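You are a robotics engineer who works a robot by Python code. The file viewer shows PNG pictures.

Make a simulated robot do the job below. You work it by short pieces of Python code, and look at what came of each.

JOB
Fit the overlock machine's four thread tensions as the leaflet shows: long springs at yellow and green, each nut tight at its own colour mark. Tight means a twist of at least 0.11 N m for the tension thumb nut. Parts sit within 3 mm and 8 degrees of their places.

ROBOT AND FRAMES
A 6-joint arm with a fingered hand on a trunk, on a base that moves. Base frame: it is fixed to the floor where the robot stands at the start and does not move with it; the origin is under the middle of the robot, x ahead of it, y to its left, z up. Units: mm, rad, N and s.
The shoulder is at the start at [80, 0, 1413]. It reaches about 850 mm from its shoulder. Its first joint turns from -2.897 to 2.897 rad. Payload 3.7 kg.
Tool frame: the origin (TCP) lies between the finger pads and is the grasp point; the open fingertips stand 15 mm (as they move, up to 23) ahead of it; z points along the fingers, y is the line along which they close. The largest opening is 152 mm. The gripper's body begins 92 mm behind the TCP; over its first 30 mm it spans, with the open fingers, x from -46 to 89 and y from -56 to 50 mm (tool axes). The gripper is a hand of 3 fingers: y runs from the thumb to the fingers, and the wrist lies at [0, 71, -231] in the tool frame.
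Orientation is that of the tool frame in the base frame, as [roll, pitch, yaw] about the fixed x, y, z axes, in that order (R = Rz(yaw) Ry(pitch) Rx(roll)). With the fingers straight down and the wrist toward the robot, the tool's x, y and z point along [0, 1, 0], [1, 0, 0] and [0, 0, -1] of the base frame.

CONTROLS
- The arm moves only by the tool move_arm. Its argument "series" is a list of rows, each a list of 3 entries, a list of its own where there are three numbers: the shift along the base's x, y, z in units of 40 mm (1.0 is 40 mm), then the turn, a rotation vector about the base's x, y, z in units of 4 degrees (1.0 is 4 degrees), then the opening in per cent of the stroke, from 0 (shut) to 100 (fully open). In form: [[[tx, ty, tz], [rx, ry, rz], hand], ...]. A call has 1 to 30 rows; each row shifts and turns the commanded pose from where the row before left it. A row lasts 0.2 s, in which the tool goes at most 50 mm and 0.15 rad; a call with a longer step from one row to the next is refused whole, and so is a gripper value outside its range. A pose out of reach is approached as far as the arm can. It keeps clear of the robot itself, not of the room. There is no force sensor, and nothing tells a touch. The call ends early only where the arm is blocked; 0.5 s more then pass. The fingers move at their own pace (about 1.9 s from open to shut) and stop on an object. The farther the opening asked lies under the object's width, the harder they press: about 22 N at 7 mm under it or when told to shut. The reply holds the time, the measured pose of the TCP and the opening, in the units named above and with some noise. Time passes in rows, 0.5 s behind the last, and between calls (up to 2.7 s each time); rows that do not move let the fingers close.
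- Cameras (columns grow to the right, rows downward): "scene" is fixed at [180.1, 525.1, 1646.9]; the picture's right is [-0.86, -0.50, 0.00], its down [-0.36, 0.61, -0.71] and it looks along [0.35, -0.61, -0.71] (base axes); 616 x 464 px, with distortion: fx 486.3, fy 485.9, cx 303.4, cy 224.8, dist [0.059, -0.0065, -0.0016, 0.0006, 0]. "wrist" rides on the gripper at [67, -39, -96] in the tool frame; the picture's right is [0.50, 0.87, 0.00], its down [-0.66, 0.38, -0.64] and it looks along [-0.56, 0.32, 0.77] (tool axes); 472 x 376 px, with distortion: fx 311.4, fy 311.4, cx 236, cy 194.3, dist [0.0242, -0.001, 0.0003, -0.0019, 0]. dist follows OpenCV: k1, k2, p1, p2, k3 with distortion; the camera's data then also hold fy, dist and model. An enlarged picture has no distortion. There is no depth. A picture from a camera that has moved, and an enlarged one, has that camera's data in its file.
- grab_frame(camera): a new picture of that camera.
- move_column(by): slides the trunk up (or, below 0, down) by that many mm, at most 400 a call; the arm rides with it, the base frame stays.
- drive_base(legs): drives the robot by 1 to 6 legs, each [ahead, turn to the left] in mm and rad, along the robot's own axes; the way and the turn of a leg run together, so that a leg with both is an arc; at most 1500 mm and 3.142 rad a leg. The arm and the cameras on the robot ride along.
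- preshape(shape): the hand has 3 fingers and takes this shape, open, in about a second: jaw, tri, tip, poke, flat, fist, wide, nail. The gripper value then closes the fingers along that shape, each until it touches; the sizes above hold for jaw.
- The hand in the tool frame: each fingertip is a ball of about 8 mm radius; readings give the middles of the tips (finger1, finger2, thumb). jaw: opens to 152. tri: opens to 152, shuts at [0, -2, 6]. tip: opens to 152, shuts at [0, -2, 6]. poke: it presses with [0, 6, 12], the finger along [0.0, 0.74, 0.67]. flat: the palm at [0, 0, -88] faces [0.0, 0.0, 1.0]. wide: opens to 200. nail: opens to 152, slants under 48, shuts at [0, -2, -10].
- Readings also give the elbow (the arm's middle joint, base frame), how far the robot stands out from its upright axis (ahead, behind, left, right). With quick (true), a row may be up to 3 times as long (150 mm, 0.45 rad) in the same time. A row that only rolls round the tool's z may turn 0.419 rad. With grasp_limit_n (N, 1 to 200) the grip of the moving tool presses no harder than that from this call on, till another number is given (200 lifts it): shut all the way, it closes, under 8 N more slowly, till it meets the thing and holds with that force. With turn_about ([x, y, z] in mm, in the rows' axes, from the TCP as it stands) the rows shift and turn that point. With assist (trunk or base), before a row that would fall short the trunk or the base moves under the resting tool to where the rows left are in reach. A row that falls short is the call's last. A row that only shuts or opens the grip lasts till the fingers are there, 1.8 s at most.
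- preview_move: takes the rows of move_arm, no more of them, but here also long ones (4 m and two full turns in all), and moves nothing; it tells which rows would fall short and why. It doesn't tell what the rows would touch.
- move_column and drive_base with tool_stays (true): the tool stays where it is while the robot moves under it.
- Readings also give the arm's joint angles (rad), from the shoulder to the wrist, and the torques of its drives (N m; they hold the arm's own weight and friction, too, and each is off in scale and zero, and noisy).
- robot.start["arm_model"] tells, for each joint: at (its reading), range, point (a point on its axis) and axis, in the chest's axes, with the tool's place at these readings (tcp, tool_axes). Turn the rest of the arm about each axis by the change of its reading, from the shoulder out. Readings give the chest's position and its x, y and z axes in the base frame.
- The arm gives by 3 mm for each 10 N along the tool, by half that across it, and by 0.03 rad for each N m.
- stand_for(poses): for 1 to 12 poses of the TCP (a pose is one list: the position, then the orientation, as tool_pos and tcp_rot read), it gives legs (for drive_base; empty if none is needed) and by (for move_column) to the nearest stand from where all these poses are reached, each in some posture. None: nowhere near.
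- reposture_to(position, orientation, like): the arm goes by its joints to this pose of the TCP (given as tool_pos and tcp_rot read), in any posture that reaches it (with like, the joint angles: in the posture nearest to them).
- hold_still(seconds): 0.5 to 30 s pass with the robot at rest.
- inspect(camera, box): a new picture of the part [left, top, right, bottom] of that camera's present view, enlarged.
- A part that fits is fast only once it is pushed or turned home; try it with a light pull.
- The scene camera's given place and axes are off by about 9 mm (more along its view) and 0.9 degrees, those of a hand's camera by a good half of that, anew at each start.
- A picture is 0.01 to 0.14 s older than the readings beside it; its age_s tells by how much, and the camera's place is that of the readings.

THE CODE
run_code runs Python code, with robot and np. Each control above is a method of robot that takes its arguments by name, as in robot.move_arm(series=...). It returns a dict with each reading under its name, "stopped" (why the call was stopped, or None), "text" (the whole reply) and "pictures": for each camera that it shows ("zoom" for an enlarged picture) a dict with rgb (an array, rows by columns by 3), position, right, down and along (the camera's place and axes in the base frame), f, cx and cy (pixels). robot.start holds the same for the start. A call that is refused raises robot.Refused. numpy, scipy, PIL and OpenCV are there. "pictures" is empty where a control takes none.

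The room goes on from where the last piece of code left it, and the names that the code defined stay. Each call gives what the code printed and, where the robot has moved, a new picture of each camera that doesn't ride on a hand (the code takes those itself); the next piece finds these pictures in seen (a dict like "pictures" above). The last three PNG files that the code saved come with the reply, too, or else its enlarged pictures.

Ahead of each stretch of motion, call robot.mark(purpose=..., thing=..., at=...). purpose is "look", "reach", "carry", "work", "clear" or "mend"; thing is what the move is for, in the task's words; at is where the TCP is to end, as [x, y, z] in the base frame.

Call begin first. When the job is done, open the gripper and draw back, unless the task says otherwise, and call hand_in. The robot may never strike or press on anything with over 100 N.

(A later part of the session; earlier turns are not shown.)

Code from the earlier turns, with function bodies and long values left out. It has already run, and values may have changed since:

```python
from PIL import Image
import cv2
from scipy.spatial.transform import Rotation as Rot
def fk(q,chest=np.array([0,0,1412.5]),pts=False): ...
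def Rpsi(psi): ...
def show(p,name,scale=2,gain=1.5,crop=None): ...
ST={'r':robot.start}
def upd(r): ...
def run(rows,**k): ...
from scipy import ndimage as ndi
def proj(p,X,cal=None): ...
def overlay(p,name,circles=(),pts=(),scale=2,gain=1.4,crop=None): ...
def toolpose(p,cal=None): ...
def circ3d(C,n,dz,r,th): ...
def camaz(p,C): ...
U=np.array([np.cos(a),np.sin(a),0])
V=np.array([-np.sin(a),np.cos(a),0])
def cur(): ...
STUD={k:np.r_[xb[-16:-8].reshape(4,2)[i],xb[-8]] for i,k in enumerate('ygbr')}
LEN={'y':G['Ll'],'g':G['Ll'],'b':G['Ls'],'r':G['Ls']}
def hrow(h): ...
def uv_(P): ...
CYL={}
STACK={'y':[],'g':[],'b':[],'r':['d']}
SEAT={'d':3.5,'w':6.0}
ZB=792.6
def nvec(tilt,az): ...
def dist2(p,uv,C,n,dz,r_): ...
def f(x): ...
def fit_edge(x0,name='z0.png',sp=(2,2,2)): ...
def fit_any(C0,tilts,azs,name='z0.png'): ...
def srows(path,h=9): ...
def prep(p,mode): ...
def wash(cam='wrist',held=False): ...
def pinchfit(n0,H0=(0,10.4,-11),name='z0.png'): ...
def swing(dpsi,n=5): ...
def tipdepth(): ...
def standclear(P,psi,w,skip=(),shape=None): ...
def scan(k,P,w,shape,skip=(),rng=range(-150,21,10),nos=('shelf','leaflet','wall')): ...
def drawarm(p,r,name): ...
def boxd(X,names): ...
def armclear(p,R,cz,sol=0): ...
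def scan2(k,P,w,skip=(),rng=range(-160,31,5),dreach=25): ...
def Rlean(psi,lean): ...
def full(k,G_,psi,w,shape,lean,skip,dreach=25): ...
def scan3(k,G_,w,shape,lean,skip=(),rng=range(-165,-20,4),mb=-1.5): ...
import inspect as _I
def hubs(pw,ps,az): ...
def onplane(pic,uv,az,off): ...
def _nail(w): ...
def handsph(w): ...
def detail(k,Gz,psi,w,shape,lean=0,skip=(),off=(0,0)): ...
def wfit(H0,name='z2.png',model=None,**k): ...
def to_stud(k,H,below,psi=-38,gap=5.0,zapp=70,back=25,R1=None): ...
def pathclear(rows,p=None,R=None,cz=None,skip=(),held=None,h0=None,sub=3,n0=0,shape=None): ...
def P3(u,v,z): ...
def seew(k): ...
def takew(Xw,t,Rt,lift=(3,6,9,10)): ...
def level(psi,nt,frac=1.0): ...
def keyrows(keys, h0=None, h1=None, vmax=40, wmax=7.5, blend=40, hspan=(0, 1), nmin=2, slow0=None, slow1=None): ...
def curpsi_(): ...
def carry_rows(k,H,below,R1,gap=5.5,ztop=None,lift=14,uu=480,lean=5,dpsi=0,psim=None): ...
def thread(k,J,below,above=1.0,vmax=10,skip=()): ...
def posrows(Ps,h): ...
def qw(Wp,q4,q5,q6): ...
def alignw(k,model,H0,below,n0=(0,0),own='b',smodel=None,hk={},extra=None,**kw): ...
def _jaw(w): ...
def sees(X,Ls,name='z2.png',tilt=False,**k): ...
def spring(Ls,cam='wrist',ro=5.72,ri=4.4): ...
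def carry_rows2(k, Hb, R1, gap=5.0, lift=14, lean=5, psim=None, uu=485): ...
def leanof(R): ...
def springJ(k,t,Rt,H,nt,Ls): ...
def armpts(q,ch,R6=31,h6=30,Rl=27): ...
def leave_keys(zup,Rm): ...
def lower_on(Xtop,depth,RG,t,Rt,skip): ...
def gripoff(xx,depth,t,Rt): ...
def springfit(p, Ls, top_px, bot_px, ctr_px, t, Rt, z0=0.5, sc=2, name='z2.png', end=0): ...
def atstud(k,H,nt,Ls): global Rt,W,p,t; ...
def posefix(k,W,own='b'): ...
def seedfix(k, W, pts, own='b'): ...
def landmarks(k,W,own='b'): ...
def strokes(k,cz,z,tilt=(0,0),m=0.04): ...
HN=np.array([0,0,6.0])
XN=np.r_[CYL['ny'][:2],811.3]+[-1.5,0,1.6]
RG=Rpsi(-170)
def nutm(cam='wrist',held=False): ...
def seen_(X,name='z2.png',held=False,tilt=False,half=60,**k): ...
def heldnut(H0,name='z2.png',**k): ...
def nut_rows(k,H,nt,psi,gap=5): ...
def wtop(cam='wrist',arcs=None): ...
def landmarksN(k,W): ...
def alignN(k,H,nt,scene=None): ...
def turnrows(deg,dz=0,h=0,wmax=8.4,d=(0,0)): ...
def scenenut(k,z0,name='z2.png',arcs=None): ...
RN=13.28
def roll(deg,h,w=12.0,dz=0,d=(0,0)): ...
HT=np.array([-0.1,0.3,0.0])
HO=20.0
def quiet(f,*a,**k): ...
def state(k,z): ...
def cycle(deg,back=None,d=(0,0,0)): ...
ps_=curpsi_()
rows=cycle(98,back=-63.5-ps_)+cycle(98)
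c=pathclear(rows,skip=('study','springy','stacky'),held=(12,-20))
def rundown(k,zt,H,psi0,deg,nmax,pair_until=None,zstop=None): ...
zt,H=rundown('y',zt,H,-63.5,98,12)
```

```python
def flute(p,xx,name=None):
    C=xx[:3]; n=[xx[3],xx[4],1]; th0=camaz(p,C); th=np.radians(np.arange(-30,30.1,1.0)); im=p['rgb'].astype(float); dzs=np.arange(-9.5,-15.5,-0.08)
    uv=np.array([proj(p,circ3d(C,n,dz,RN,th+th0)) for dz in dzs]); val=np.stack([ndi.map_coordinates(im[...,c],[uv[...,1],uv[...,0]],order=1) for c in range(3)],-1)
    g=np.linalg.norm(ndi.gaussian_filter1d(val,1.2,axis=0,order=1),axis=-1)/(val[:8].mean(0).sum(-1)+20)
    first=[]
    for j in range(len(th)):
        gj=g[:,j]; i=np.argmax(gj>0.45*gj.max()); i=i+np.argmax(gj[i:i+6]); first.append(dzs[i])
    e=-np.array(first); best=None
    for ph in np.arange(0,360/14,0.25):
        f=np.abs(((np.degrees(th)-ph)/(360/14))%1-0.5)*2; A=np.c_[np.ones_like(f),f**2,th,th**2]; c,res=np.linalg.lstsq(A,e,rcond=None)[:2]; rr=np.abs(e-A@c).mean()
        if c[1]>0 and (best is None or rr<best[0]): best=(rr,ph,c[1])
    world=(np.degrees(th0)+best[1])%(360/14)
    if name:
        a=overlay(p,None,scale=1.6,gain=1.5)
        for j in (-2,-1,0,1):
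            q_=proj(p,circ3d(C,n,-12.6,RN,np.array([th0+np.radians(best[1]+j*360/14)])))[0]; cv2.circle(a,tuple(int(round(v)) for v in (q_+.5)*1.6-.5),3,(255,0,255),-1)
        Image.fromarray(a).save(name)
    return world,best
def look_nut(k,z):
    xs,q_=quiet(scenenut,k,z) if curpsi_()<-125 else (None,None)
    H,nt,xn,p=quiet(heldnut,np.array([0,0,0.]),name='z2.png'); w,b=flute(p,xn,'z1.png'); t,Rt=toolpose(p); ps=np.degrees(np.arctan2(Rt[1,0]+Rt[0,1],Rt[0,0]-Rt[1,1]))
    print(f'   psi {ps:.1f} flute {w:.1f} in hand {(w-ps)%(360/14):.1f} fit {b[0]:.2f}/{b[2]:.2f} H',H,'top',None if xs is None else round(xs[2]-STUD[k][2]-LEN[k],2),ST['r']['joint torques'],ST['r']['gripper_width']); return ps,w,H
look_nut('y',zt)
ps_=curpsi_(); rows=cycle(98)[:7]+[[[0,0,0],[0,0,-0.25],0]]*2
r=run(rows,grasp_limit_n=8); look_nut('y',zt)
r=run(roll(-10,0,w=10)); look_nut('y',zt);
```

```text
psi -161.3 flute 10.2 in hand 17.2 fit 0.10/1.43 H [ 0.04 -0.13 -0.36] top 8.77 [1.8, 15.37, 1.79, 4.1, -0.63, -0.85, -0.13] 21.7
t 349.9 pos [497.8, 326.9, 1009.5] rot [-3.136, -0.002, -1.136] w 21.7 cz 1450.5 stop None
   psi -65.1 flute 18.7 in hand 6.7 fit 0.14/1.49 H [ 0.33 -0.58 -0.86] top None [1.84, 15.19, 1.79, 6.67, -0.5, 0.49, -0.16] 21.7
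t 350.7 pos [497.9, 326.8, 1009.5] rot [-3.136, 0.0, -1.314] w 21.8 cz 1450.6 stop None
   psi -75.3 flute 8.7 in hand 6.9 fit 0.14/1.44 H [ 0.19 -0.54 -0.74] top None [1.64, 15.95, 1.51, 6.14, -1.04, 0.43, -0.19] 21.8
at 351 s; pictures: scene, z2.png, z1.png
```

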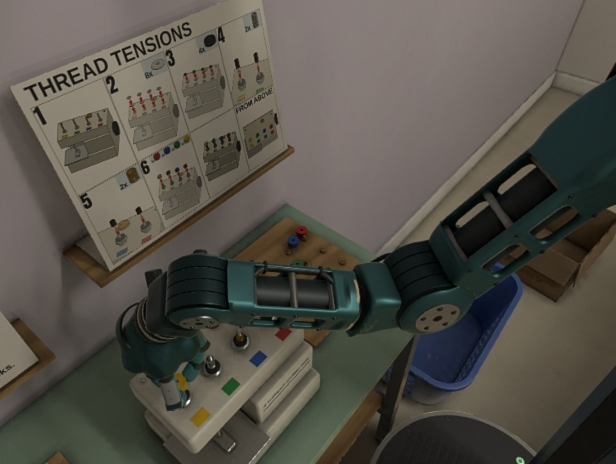

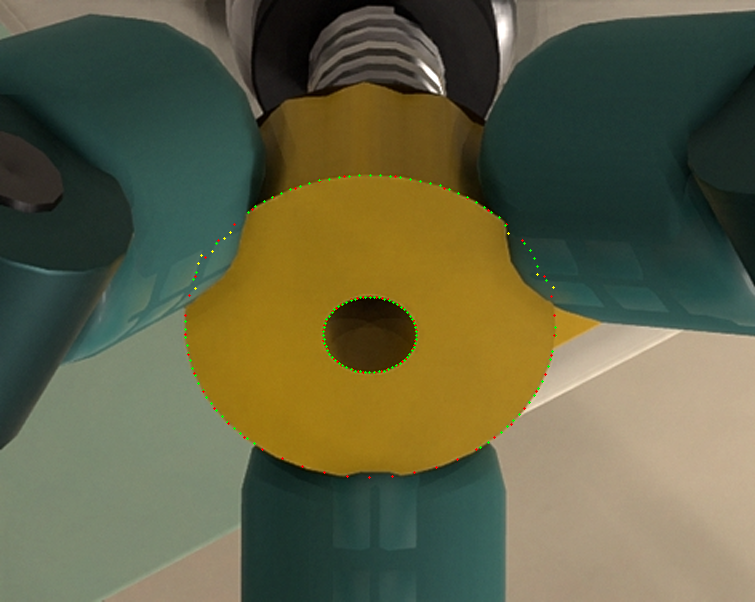

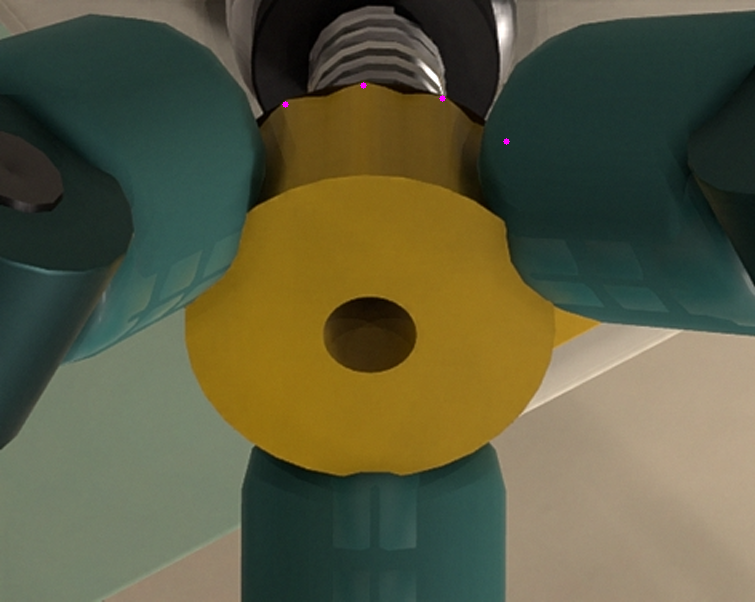

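```python
r=run(roll(-161.5-curpsi_(),0,w=18,dz=-0.24)); ps_,w_,H=look_nut('y',zt-0.3)
```

```text
t 352.3 pos [498.4, 327.0, 1009.4] rot [-3.133, 0.009, -2.823] w 21.9 cz 1450.2 stop None
   psi -161.7 flute 0.1 in hand 7.5 fit 0.08/1.38 H [ 0.27  0.17 -0.44] top 8.59 [2.05, 17.75, 1.79, 4.74, -1.33, -0.87, 0.04] 21.9
at 352 s; pictures: scene, z2.png, z1.png
```

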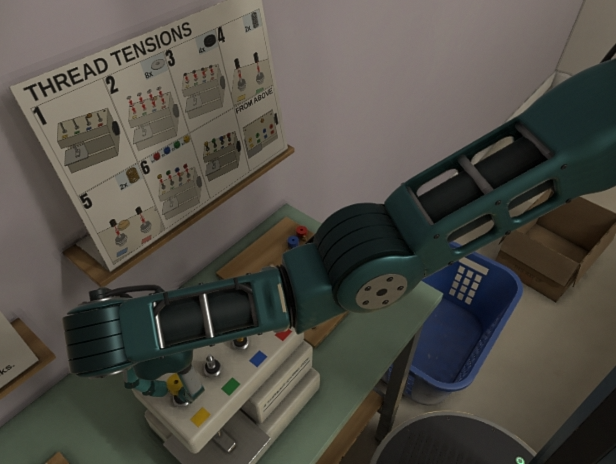

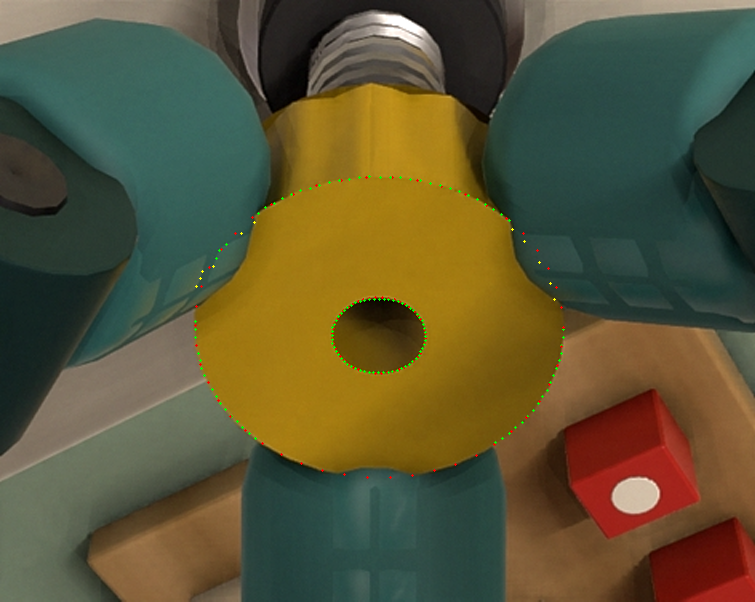

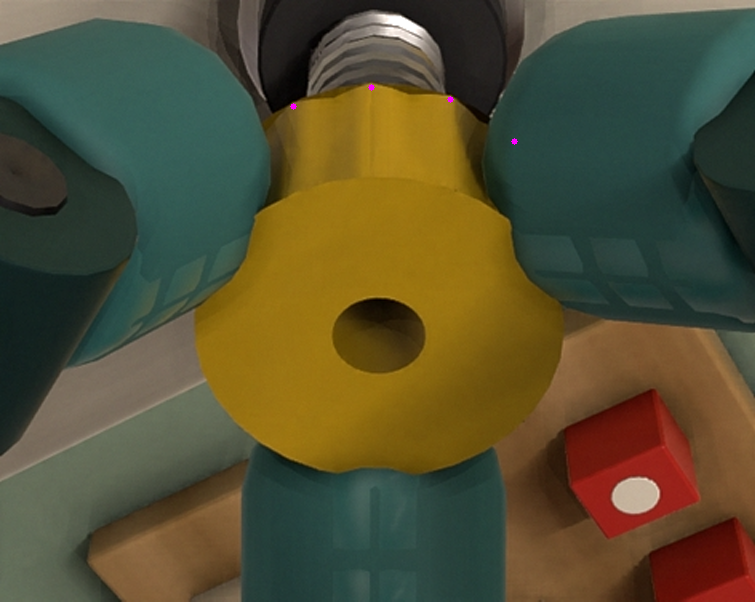

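```python
PER=360/14
def wrapp(a): return (a+PER/2)%PER-PER/2
def checked_stroke(k,zt,psi0,psi1,lim=8):
    ps_=curpsi_(); back=psi0-ps_
    rows=hrow(HO)+roll(back,HO,w=23.9)+hrow(0)
    r=quiet(run,rows,grasp_limit_n=lim); a=look_nut(k,zt)
    r=quiet(run,roll(psi1-curpsi_(),0,w=18,dz=(psi1-psi0)/360)); b=look_nut(k,zt-0.25)
    slip=wrapp((b[1]-b[0])-(a[1]-a[0])); print('  t',r['time_s'],'slip mod 25.7:',round(slip,1)); return slip,a,b
zt=STUD['y'][2]+LEN['y']+8.55
for i in range(4):
    s,a,b=checked_stroke('y',zt,-63.5,-161.5); zt-=0.27
    if abs(s)>2: break
```

```text
psi -63.2 flute 25.6 in hand 11.7 fit 0.15/1.60 H [-0.57 -0.11 -0.09] top None [-0.2, 14.87, 1.5, 5.55, 0.3, 0.54, 0.2] 20.2
   psi -161.8 flute 7.2 in hand 14.6 fit 0.10/1.44 H [-0.56  0.05  0.01] top 8.33 [0.57, 17.15, 1.65, 5.0, -0.31, -0.25, 0.16] 20.2
  t 358.3 slip mod 25.7: 2.9
at 358 s; pictures: scene, z2.png, z1.png
```

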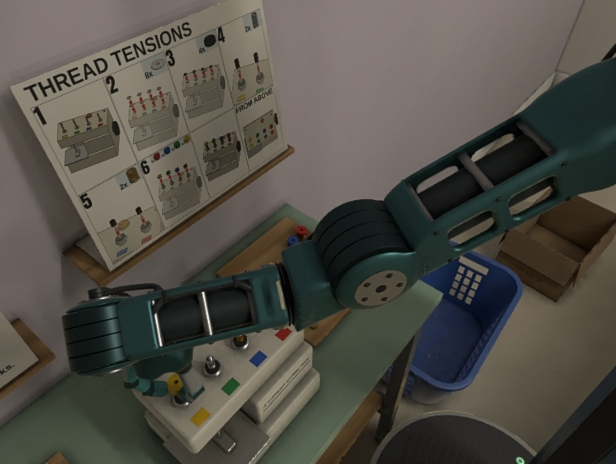

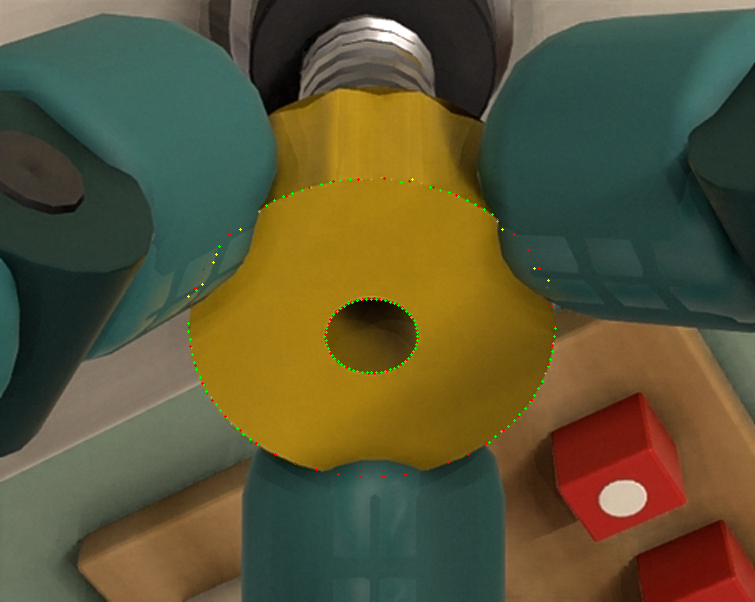

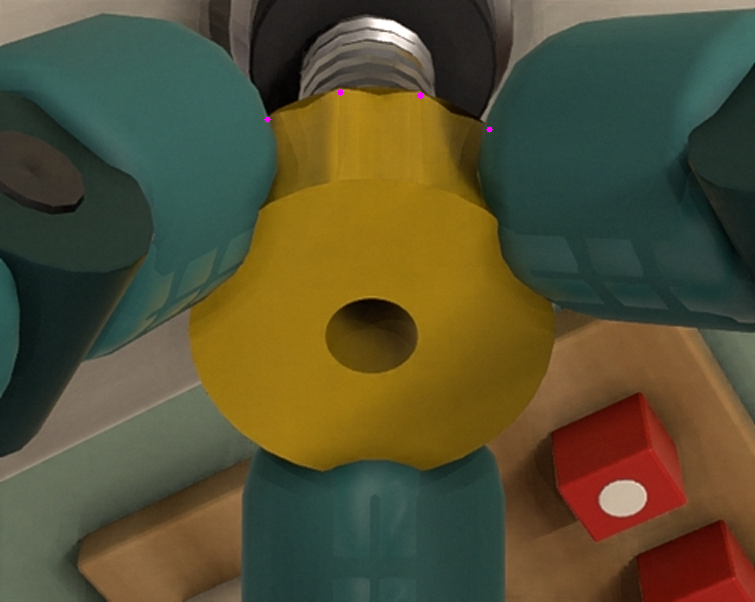

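```python
def regrip(k,zt,psi0,lim=8,d=(0,0,0)):
    rows=hrow(HO)+roll(psi0-curpsi_(),HO,w=23.9,dz=d[2],d=d[:2])+hrow(0)
    quiet(run,rows,grasp_limit_n=lim); return look_nut(k,zt)
def part(k,zt,deg,a,lim=None,w=14):
    kw={} if lim is None else dict(grasp_limit_n=lim)
    r=quiet(run,roll(-deg,0,w=w,dz=-deg/360),**kw); b=look_nut(k,zt)
    slip=((b[1]-b[0])-(a[1]-a[0])+3)%PER-3; print('  t',r['time_s'],'turned',round(a[0]-b[0],1),'slip mod 25.7:',round(slip,1)); return slip,b
a=regrip('y',zt,-63.5)
for i in range(3):
    s,a=part('y',zt-0.1*i,32.5,a)
    if s>2.5: break
```

```text
psi -63.3 flute 8.7 in hand 20.6 fit 0.24/1.01 H [ 0.43 -1.07 -0.32] top None [0.21, 15.33, 1.51, 6.04, -0.09, 0.71, 0.08] 22.2
   psi -95.2 flute 9.5 in hand 1.8 fit 0.10/1.33 H [ 0.23 -1.    0.11] top None [1.1, 16.54, 1.66, 5.92, -0.86, 0.36, 0.11] 21.2
  t 363.5 turned 31.9 slip mod 25.7: 7.0
at 363 s; pictures: scene, z2.png, z1.png
```

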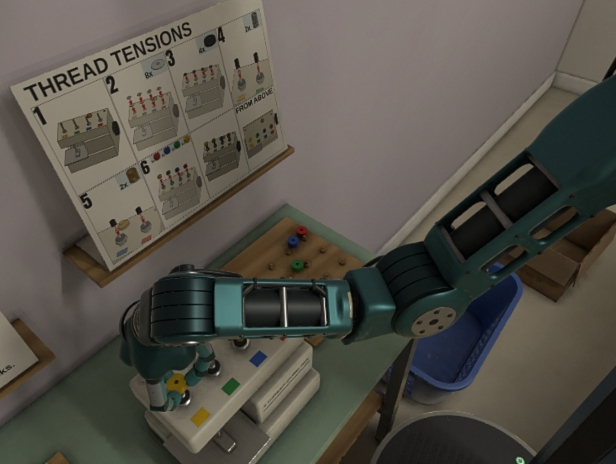

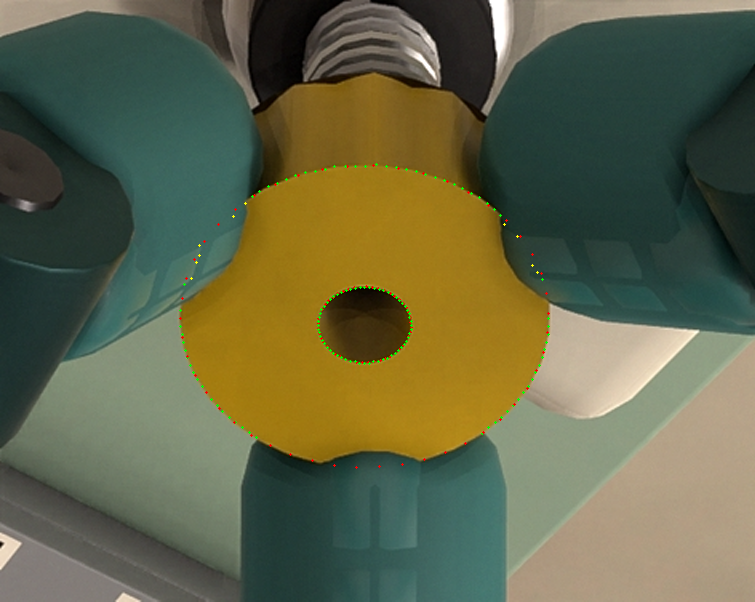

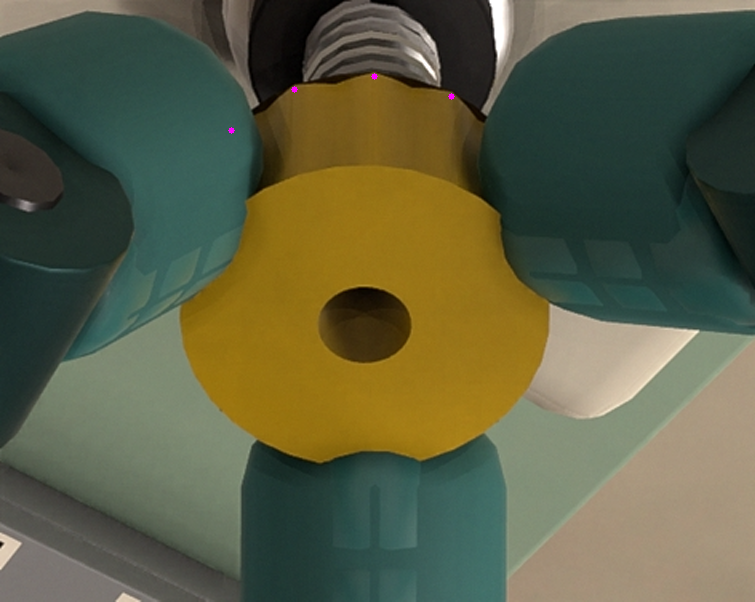

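```python
for i in range(3): xs,q_=scenenut('y',zt-0.1,name='z0.png')
s,a=part('y',zt,10,a,w=10)
```

```text
scene: top [-0.04 -0.03  8.15] [(30, 30), (23, 22), (21, 19)] depth 10.55
 scene: top [-0.04 -0.03  8.15] [(30, 30), (22, 21), (21, 20)] depth 10.55
 scene: top [-0.04 -0.03  8.16] [(30, 30), (22, 21), (21, 19)] depth 10.54
   psi -105.4 flute 1.4 in hand 3.9 fit 0.10/1.33 H [ 0.26 -0.78  0.21] top None [1.87, 16.58, 1.86, 5.81, -1.33, 0.29, 0.09] 21.3
  t 364.4 turned 10.1 slip mod 25.7: 2.1
at 364 s; pictures: scene, z0.png, z2.png, z1.png
```

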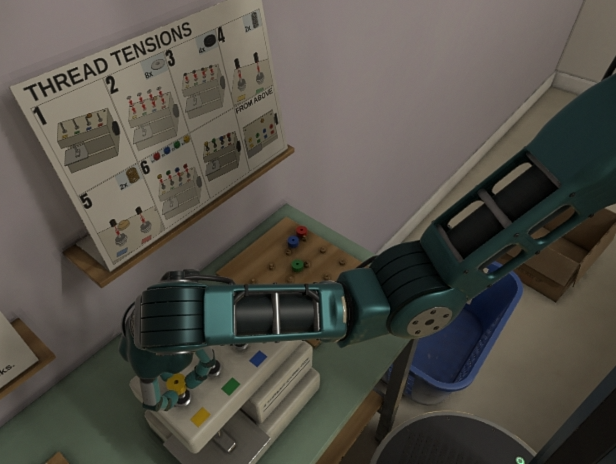

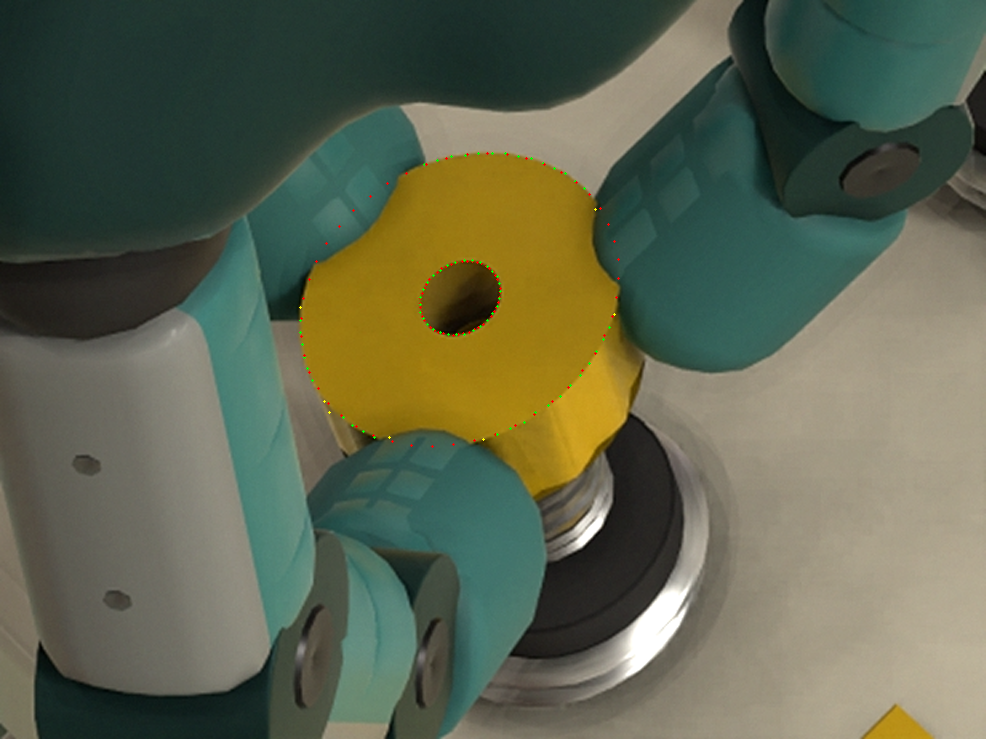

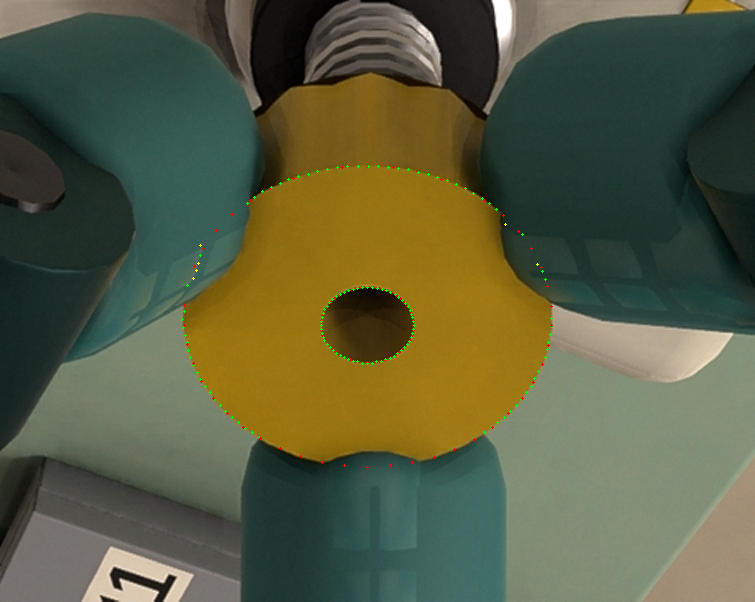

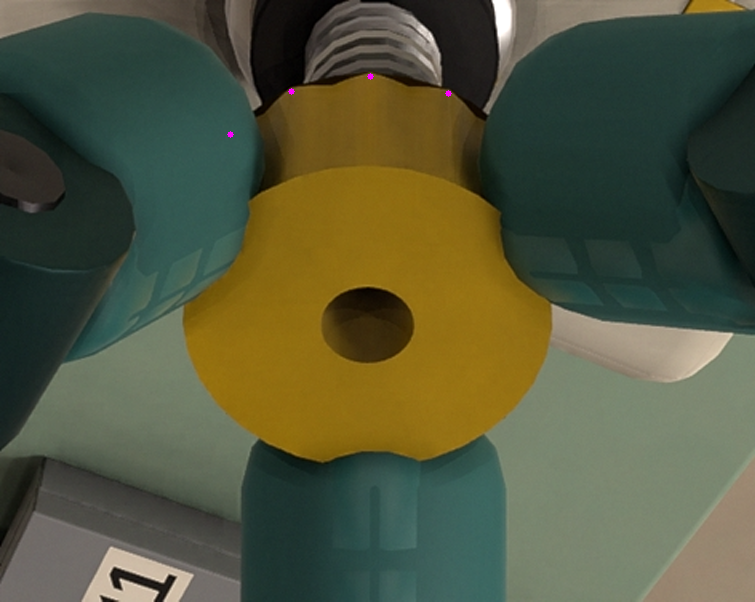

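```python
for i in range(3):
    s,a=part('y',zt,15,a,w=8)
    if s>12: break
print(ST['r']['fingertips'])
```

```text
psi -120.4 flute 20.3 in hand 12.1 fit 0.12/1.35 H [0.33 0.67 0.43] top None [1.0, 16.67, 1.78, 5.59, -0.79, -0.05, 0.03] 20.7
  t 365.5 turned 15.0 slip mod 25.7: 8.2
   psi -135.6 flute 17.0 in hand 24.0 fit 0.14/1.58 H [-1.82  0.22  0.5 ] top 8.23 [-0.33, 17.65, 1.69, 6.35, -0.43, 0.28, 0.34] 20.6
  t 366.6 turned 15.2 slip mod 25.7: 11.9
   psi -150.6 flute 13.8 in hand 10.1 fit 0.11/1.46 H [-1.75 -0.62  0.66] top 8.26 [1.47, 18.1, 1.72, 6.31, -0.93, 0.31, 0.51] 20.6
  t 367.7 turned 15.0 slip mod 25.7: 11.8
[[15.5, 7.8, 5.7], [-17.0, 10.2, 6.3], [0.0, -18.1, 5.8]]
at 368 s; pictures: scene, z2.png, z1.png
```

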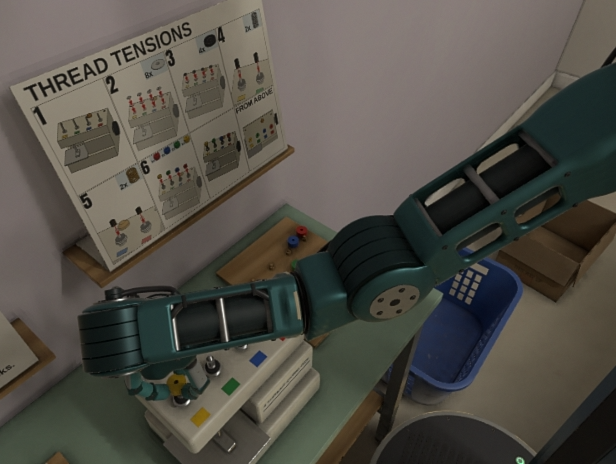

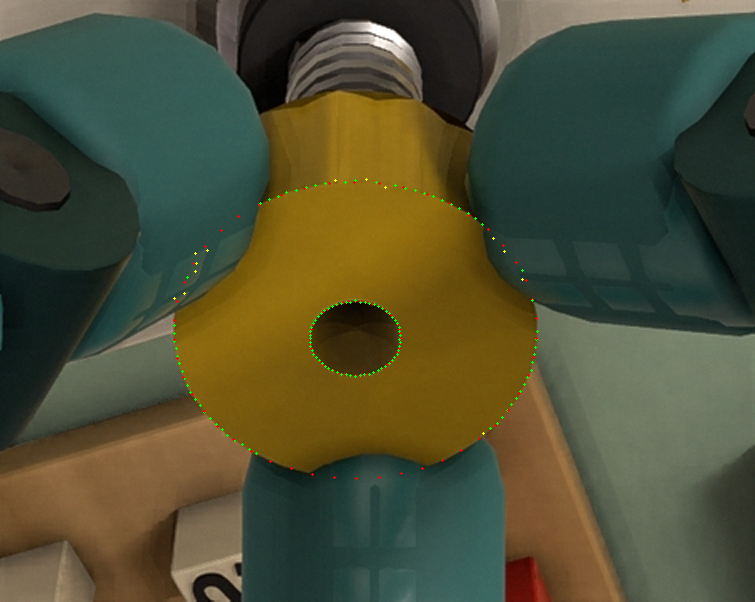

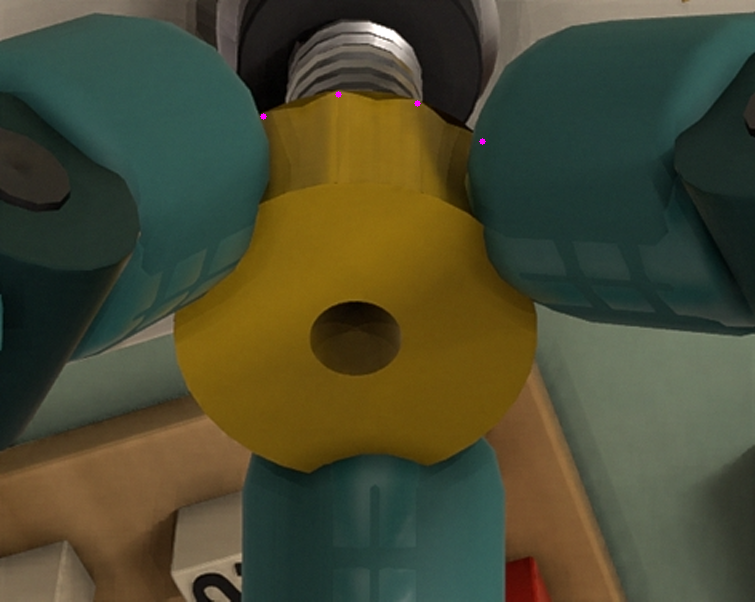

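```python
def wrench(ra,rb):
    # wrench at the nut from the change of the drives' torques (rough)
    q=np.array(ra['joint angles']); p_,R_,P,A=fk(q,np.array(ra['chest position']),True); c=p_+R_@[0,0,6]
    Jt=np.array([np.r_[np.cross(A[i],(c-P[i])/1000),A[i]] for i in range(6)])
    dt=(np.array(ra['joint torques'])-np.array(rb['joint torques']))[[0,1,3,4,5,6]]
    return np.linalg.solve(Jt,dt)
ra=ST['r']; rb=run(hrow(HO)); print('wrench',wrench(ra,rb),rb['joint torques']); b=look_nut('y',zt)
e=b[2]-HT; d=cur()[1]@e*0.7; print(d)
quiet(run,roll(-112-curpsi_(),HO,w=23.9,d=d[:2],dz=d[2])+hrow(0),grasp_limit_n=14); a=look_nut('y',zt)
s,a=part('y',zt,15,a,w=8)
```

```text
t 369.0 pos [497.0, 326.4, 1009.3] rot [3.14, 0.002, -2.636] w 28.5 cz 1450.5 stop None
wrench [-0.14 -2.77  1.87  0.95 -0.71  0.09] [0.45, 16.87, 1.72, 5.2, -0.53, -0.2, 0.03]
   psi -151.0 flute 15.5 in hand 12.3 fit 0.12/1.44 H [-0.49  0.76  0.24] top 8.39 [0.45, 16.87, 1.72, 5.2, -0.53, -0.2, 0.03] 28.5
[ 0.09  0.42 -0.17]
   psi -111.8 flute 16.0 in hand 24.9 fit 0.10/1.37 H [-0.02 -0.84  0.49] top None [0.18, 15.28, 1.61, 5.67, -0.58, 0.32, 0.1] 21.6
   psi -126.2 flute 10.0 in hand 7.7 fit 0.10/1.35 H [ 0.59 -0.48  0.03] top 8.22 [0.31, 16.47, 1.44, 5.73, -0.61, -0.4, 0.09] 22.5
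  t 372.4 turned 14.5 slip mod 25.7: 8.5
at 372 s; pictures: scene, z2.png, z1.png
```

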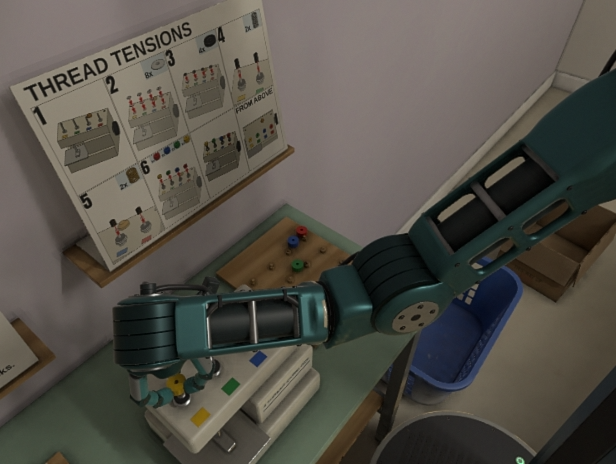

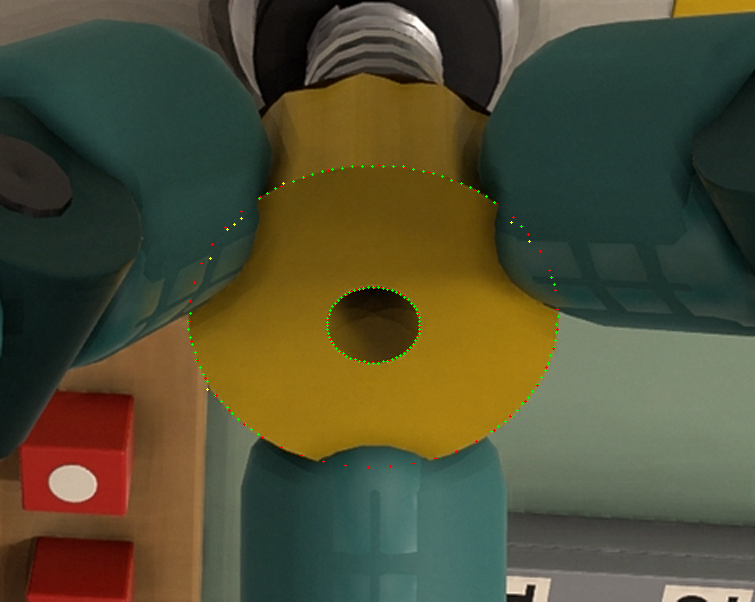

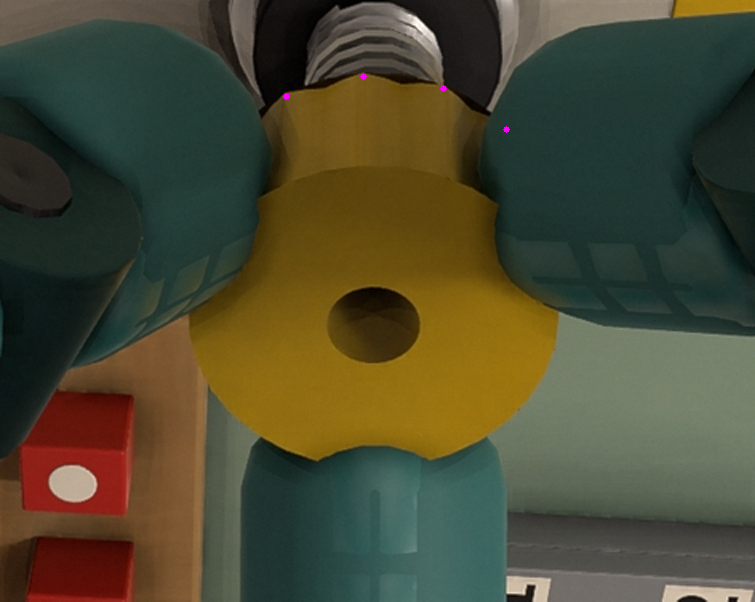

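```python
for i in range(2):
    s,a=part('y',zt,16,a,w=8)
    if s>13.5: break
print(ST['r']['fingertips'])
```

```text
psi -142.4 flute 25.1 in hand 13.2 fit 0.11/1.47 H [0.64 0.43 0.06] top 8.2 [0.22, 15.98, 1.79, 4.8, -0.13, -1.19, -0.02] 22.6
  t 373.4 turned 16.1 slip mod 25.7: 5.5
   psi -158.5 flute 20.9 in hand 25.1 fit 0.15/1.15 H [-1.69  0.65  0.04] top 8.22 [0.24, 19.37, 1.48, 6.45, -0.28, 0.01, 0.44] 22.6
  t 374.3 turned 16.2 slip mod 25.7: 12.0
[[14.0, 7.9, 5.3], [-17.7, 9.8, 5.0], [0.5, -17.0, 5.1]]
at 374 s; pictures: scene, z2.png, z1.png
```

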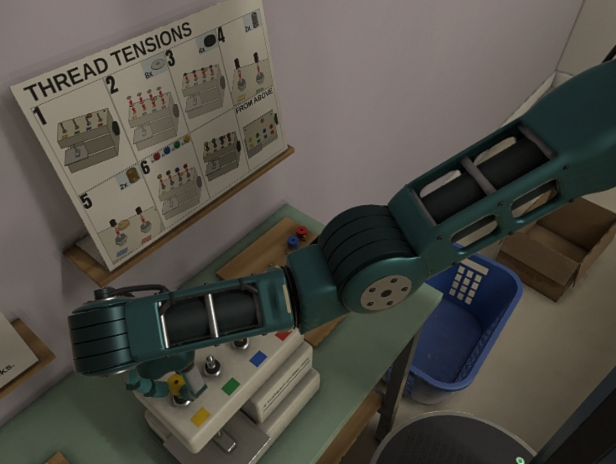

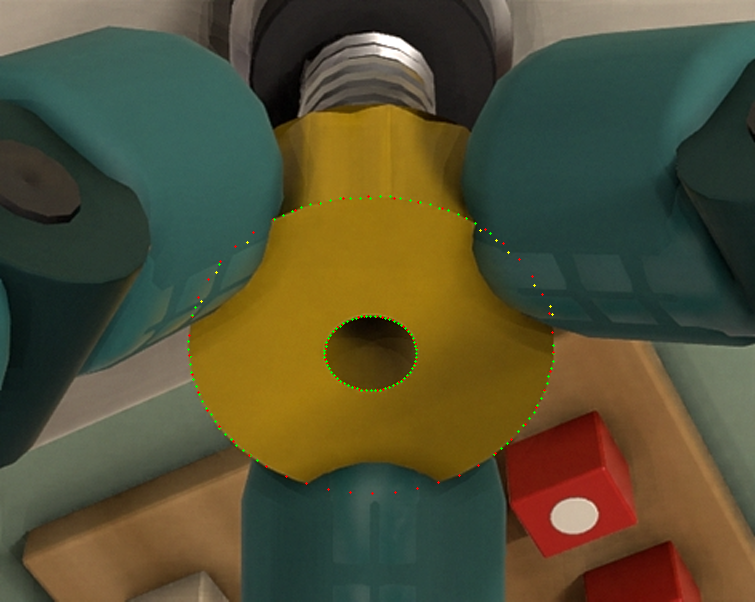

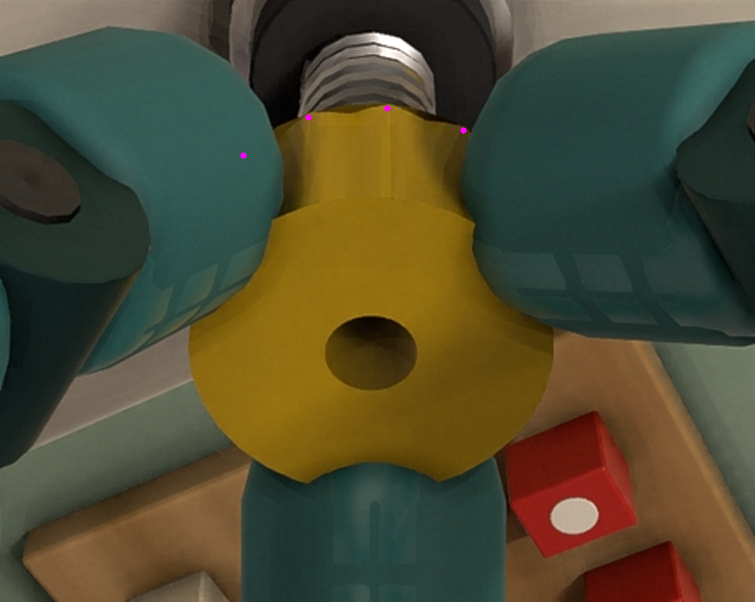

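```python
def meanpose(n=12):
    Rs=[];Ps=[]
    for i in range(n):
        p=robot.grab_frame(camera='wrist')['pictures']['wrist']; Rs.append(np.array([p['right'],p['down'],p['along']]).T); Ps.append(p['position'])
    Rm=Rot.from_matrix(np.array(Rs)); m=Rm.mean(); return np.mean(Ps,0),m,(Rm*m.inv()).as_rotvec().std(0)*1000,p
P0,M0,s0,pa0=meanpose(); ra=ST['r']; print(s0,ra['joint angles'])
robot.mark(purpose='clear',thing='yellow thumb nut',at=[float(v) for v in cur()[0]])
rb=run(hrow(24.5)); P1,M1,s1,pa1=meanpose(); print('spring-on, mrad',(M1*M0.inv()).as_rotvec()*1000,P1-P0,rb['joint angles'],wrench(ra,rb))
b=look_nut('y',zt)
```

```text
[0. 0. 0.] [-0.787, 0.913, 0.0, 0.677, -0.661, -1.848, -1.26]
t 376.1 pos [497.8, 326.6, 1011.3] rot [-3.14, 0.0, -2.773] w 35.6 cz 1450.5 stop None
spring-on, mrad [-0.97 -0.24 -5.96] [0.  1.8 1.6] [-0.787, 0.918, 0.0, 0.67, -0.66, -1.85, -1.253] [ 1.11  2.19  2.36  0.17  0.11 -0.34]
   psi -158.9 flute 22.3 in hand 1.2 fit 0.11/1.44 H [-0.38 -0.33  0.52] top 8.36 [0.45, 17.05, 1.56, 5.24, -0.5, -0.27, 0.03] 35.6
at 376 s; pictures: scene, z2.png, z1.png
```

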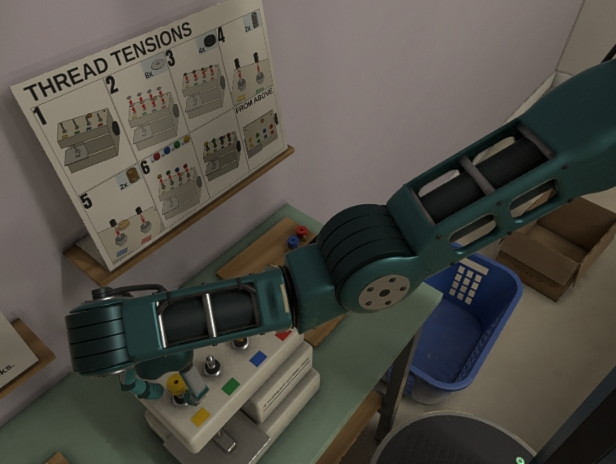

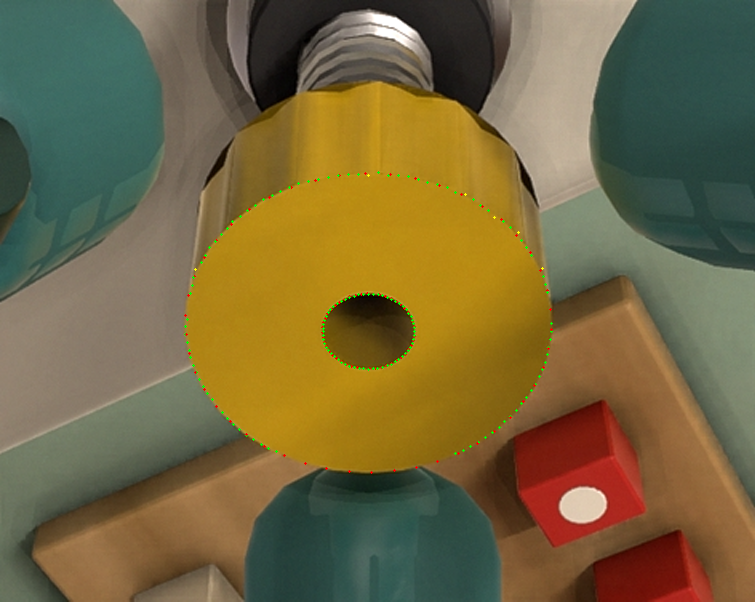

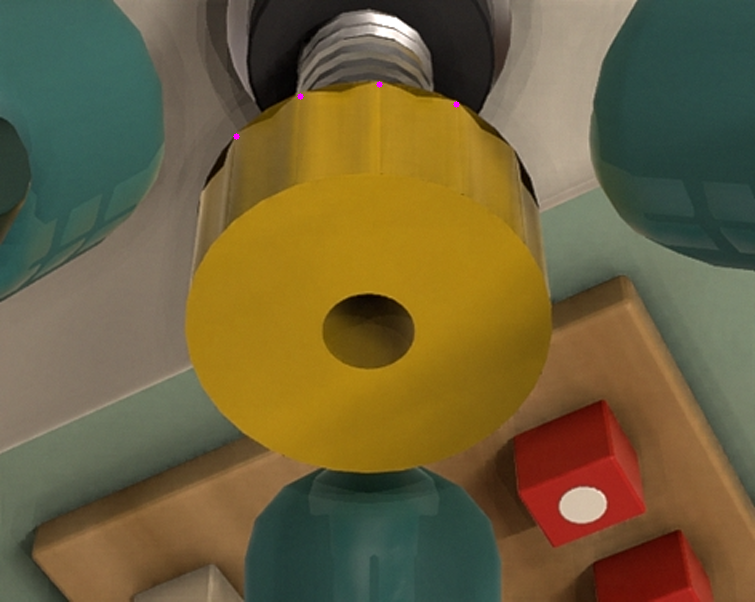

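```python
STACK['y'].append('n'); SEAT['n']=18.7; CYL['nuty']=(STUD['y'][0],STUD['y'][1],13.5,1009.5)
for k in ('nr','nb','ng'): CYL[k]=CYL[k][:2]+(13.4,811.3)
for psi in range(-172,-146,3): print(psi,detail('nr',ZB+13.5,psi,30,'jaw'),detail('nr',ZB+13.5,psi,30,'jaw',3)[1])
for psi in range(-150,-130,3): print(psi,detail('nb',ZB+13.5,psi,30,'jaw'))
```

```text
-172 ('pin4:-3.9 peg4:-3.2 nb:7.5 peg0:25.1', (3, np.float64(0.69), 1316, 'B')) (13, np.float64(0.76), 1337, 'B')
-169 ('pin4:-3.1 peg4:-2.8 nb:6.0 peg0:24.9', (5, np.float64(0.73), 1322, 'B')) (15, np.float64(0.78), 1342, 'B')
-166 ('pin4:-2.3 peg4:-2.3 nb:4.5 pin0:24.9', (7, np.float64(0.78), 1328, 'B')) (17, np.float64(0.78), 1347, 'B')
-163 ('peg4:-1.7 pin4:-1.5 nb:3.0 peg0:25.0', (9, np.float64(0.78), 1334, 'B')) (19, np.float64(0.78), 1352, 'B')
-160 ('peg4:-1.0 pin4:-0.6 nb:1.5 peg0:25.3', (11, np.float64(0.78), 1339, 'B')) (20, np.float64(0.78), 1357, 'B')
-157 ('peg4:-0.3 nb:0.0 pin4:0.3 peg0:25.8', (12, np.float64(0.78), 1344, 'B')) (22, np.float64(0.78), 1361, 'B')
-154 ('nb:-1.4 peg4:0.4 pin4:1.2 peg0:26.5', (14, np.float64(0.78), 1349, 'B')) (23, np.float64(0.78), 1366, 'B')
-151 ('nb:-2.9 peg4:1.2 pin4:2.1 peg0:27.3', (15, np.float64(0.78), 1354, 'B')) (25, np.float64(0.78), 1370, 'B')
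-148 ('nb:-4.3 peg4:2.0 pin4:3.0 peg0:28.2', (17, np.float64(0.78), 1358, 'B')) (26, np.float64(0.78), 1373, 'B')
-150 ('nr:-2.4 peg5:4.0 pin5:5.3 peg4:13.5', (21, np.float64(0.78), 1367, 'B'))
-147 ('nr:-1.0 peg5:2.9 pin5:4.1 peg4:14.7', (22, np.float64(0.78), 1371, 'B'))
-144 ('nr:0.5 peg5:1.8 pin5:2.8 peg4:13.6', (23, np.float64(0.78), 1375, 'B'))
-141 ('peg5:0.7 pin5:1.6 nr:2.0 peg4:12.5', (24, np.float64(0.78), 1378, 'B'))
-138 ('peg5:-0.3 pin5:0.4 nr:3.5 peg4:11.3', (25, np.float64(0.72), 1381, 'B'))
-135 ('peg5:-1.2 pin5:-0.8 nr:5.0 peg4:10.1', (26, np.float64(0.66), 1384, 'B'))
-132 ('peg5:-2.0 pin5:-2.0 nr:6.5 peg4:8.9', (28, np.float64(0.59), 1387, 'B'))
at 376 s; pictures: none, as the robot has not moved
```

```python
def fetch_nut(key,name,psi,czt,zup,h=19.5,go=True):
    global XN,RG
    pa,Ra=cur(); u0,v0,_=uv_(pa); cz=ST['r']['chest position'][2]; dcz=min(0,czt-cz); ps=curpsi_()
    XN=np.r_[CYL[key][:2],811.3]+[-1.5,0,1.6]; RG=Rpsi(psi); EH=XN+[0,0,11]-RG@HN; un,vn,_=uv_(EH)
    stage=P3(min(un-35,545),vn+20,EH[2]+45-dcz); Rs=Rlean(psi,3); Ru=Rlean(max(ps,-145),2)
    ks=[(pa,Ra),(np.r_[pa[:2],zup-8],Ra),(np.r_[pa[:2],zup+6]+U*6-V*5,Rlean(ps+4,2))]
    if v0>260: ks+=[(P3(492,v0-60,zup+2),None)]
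    ks+=[(P3(495,135,1015),Rlean(-138,5)),(stage,Rs)]
    own=min('rbgy',key=lambda k:np.linalg.norm(STUD[k][:2]-pa[:2]))
    rowsA=keyrows(ks,h1=h,hspan=(0.3,0.35),blend=35); a=pathclear(rowsA,skip=('stack'+own,'spring'+own,'stud'+own)); ok=a['m']>4 and a['lim']>0.03 and a['side']<={'B'}
    for f_ in (0.5,1): c=pathclear(hrow(h),stage+[0,0,dcz*f_],Rs,cz=cz+dcz*f_); ok&=c['m']>10
    rowsB=keyrows([(stage+[0,0,dcz],Rs),(EH+[0,0,20],RG),(EH,RG)],h0=h,blend=20,slow1=6); c=pathclear(rowsB,stage+[0,0,dcz],Rs,cz=cz+dcz); ok&=c['m']>4 and c['reach']>12
    pathclear(hrow(h),EH-[0,0,16.5],RG,cz=cz+dcz,skip=(key,))
    if not go: return
    assert ok
    robot.mark(purpose='reach',thing=name,at=[float(v) for v in EH-[0,0,17]])
    r=run(rowsA); assert not r['stopped']
    if dcz<-3: upd(robot.move_column(by=float(czt-ST['r']['chest position'][2])))
    pa,Ra=cur(); r=run(keyrows([(pa,Ra),(EH+[0,0,20],RG),(EH,RG)],blend=20,slow1=6)); print(r['fingertips'])
    o=seen_(XN); show(o[0],'z1.png',2,1.3); return o
fetch_nut('nb','blue thumb nut',-142.5,1372,1034,go=False)
```

```text
15 rows, joint margin 0.09, reach margin 16, side {'B'} {'nuty': 3.6, 'studg': 23.8, 'springg': 28.5, 'studr': 33.9, 'studb': 36.3, 'stackg': 37.9}
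  1 rows, joint margin 0.64, reach margin 123, side {'B'} {'shelf': 45.1, 'leaflet': 56.6, 'arm-shelf': 84.6, 'arm-leaflet': 84.7, 'ng': 88.1, 'pin1': 93.3}
  1 rows, joint margin 0.64, reach margin 123, side {'B'} {'ng': 48.9, 'pin1': 54.8, 'shelf': 55.5, 'nb': 57.8, 'peg1': 59.9, 'qd6': 63.6}
  5 rows, joint margin 0.64, reach margin 39, side {'B'} {'nb': 6.5, 'nr': 8.0, 'pin5': 11.2, 'arm-shelf': 13.7, 'peg5': 15.1, 'pin4': 21.0}
  1 rows, joint margin 0.79, reach margin 29, side {'B'} {'nr': 0.4, 'peg5': 1.0, 'pin5': 1.0, 'peg4': 13.9, 'pin4': 15.3, 'arm-shelf': 24.6}
at 376 s; pictures: none, as the robot has not moved
```

```python
exec(_I.getsource(fetch_nut).replace("ok=a['m']>4","ok=a['m']>3"))
W,t,Rt,xx,p=fetch_nut('nb','blue thumb nut',-142.5,1372,1034)
```

```text
15 rows, joint margin 0.09, reach margin 16, side {'B'} {'nuty': 3.6, 'studg': 23.8, 'springg': 28.5, 'studr': 33.9, 'studb': 36.3, 'stackg': 37.9}
  1 rows, joint margin 0.64, reach margin 123, side {'B'} {'shelf': 45.1, 'leaflet': 56.6, 'arm-shelf': 84.6, 'arm-leaflet': 84.7, 'ng': 88.1, 'pin1': 93.3}
  1 rows, joint margin 0.64, reach margin 123, side {'B'} {'ng': 48.9, 'pin1': 54.8, 'shelf': 55.5, 'nb': 57.8, 'peg1': 59.9, 'qd6': 63.6}
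  5 rows, joint margin 0.64, reach margin 39, side {'B'} {'nb': 6.5, 'nr': 8.0, 'pin5': 11.2, 'arm-shelf': 13.7, 'peg5': 15.1, 'pin4': 21.0}
  1 rows, joint margin 0.79, reach margin 29, side {'B'} {'nr': 0.4, 'peg5': 1.0, 'pin5': 1.0, 'peg4': 13.9, 'pin4': 15.3, 'arm-shelf': 24.6}
t 379.6 pos [533.2, -114.6, 951.0] rot [-3.102, 0.033, -2.48] w 29.0 cz 1450.5 stop None
t 381.1 pos [532.4, -113.8, 874.2] rot [-3.1, 0.031, -2.481] w 29.0 cz 1372.6 stop None
t 382.5 pos [590.5, -144.8, 829.9] rot [3.136, 0.004, -2.49] w 29.0 cz 1372.7 stop None
[[20.0, 10.8, 6.1], [-20.7, 10.7, 5.7], [-0.5, -22.7, 5.5]]
nut [ 590.04 -145.1   811.44] [ 0. -0.] [(60, 60), (63, 58), (51, 47)] tool [ 0.3   0.14 18.56] TCP [ 590.37 -145.15  830.  ]
at 382 s; pictures: scene, z2.png, z1.png
```

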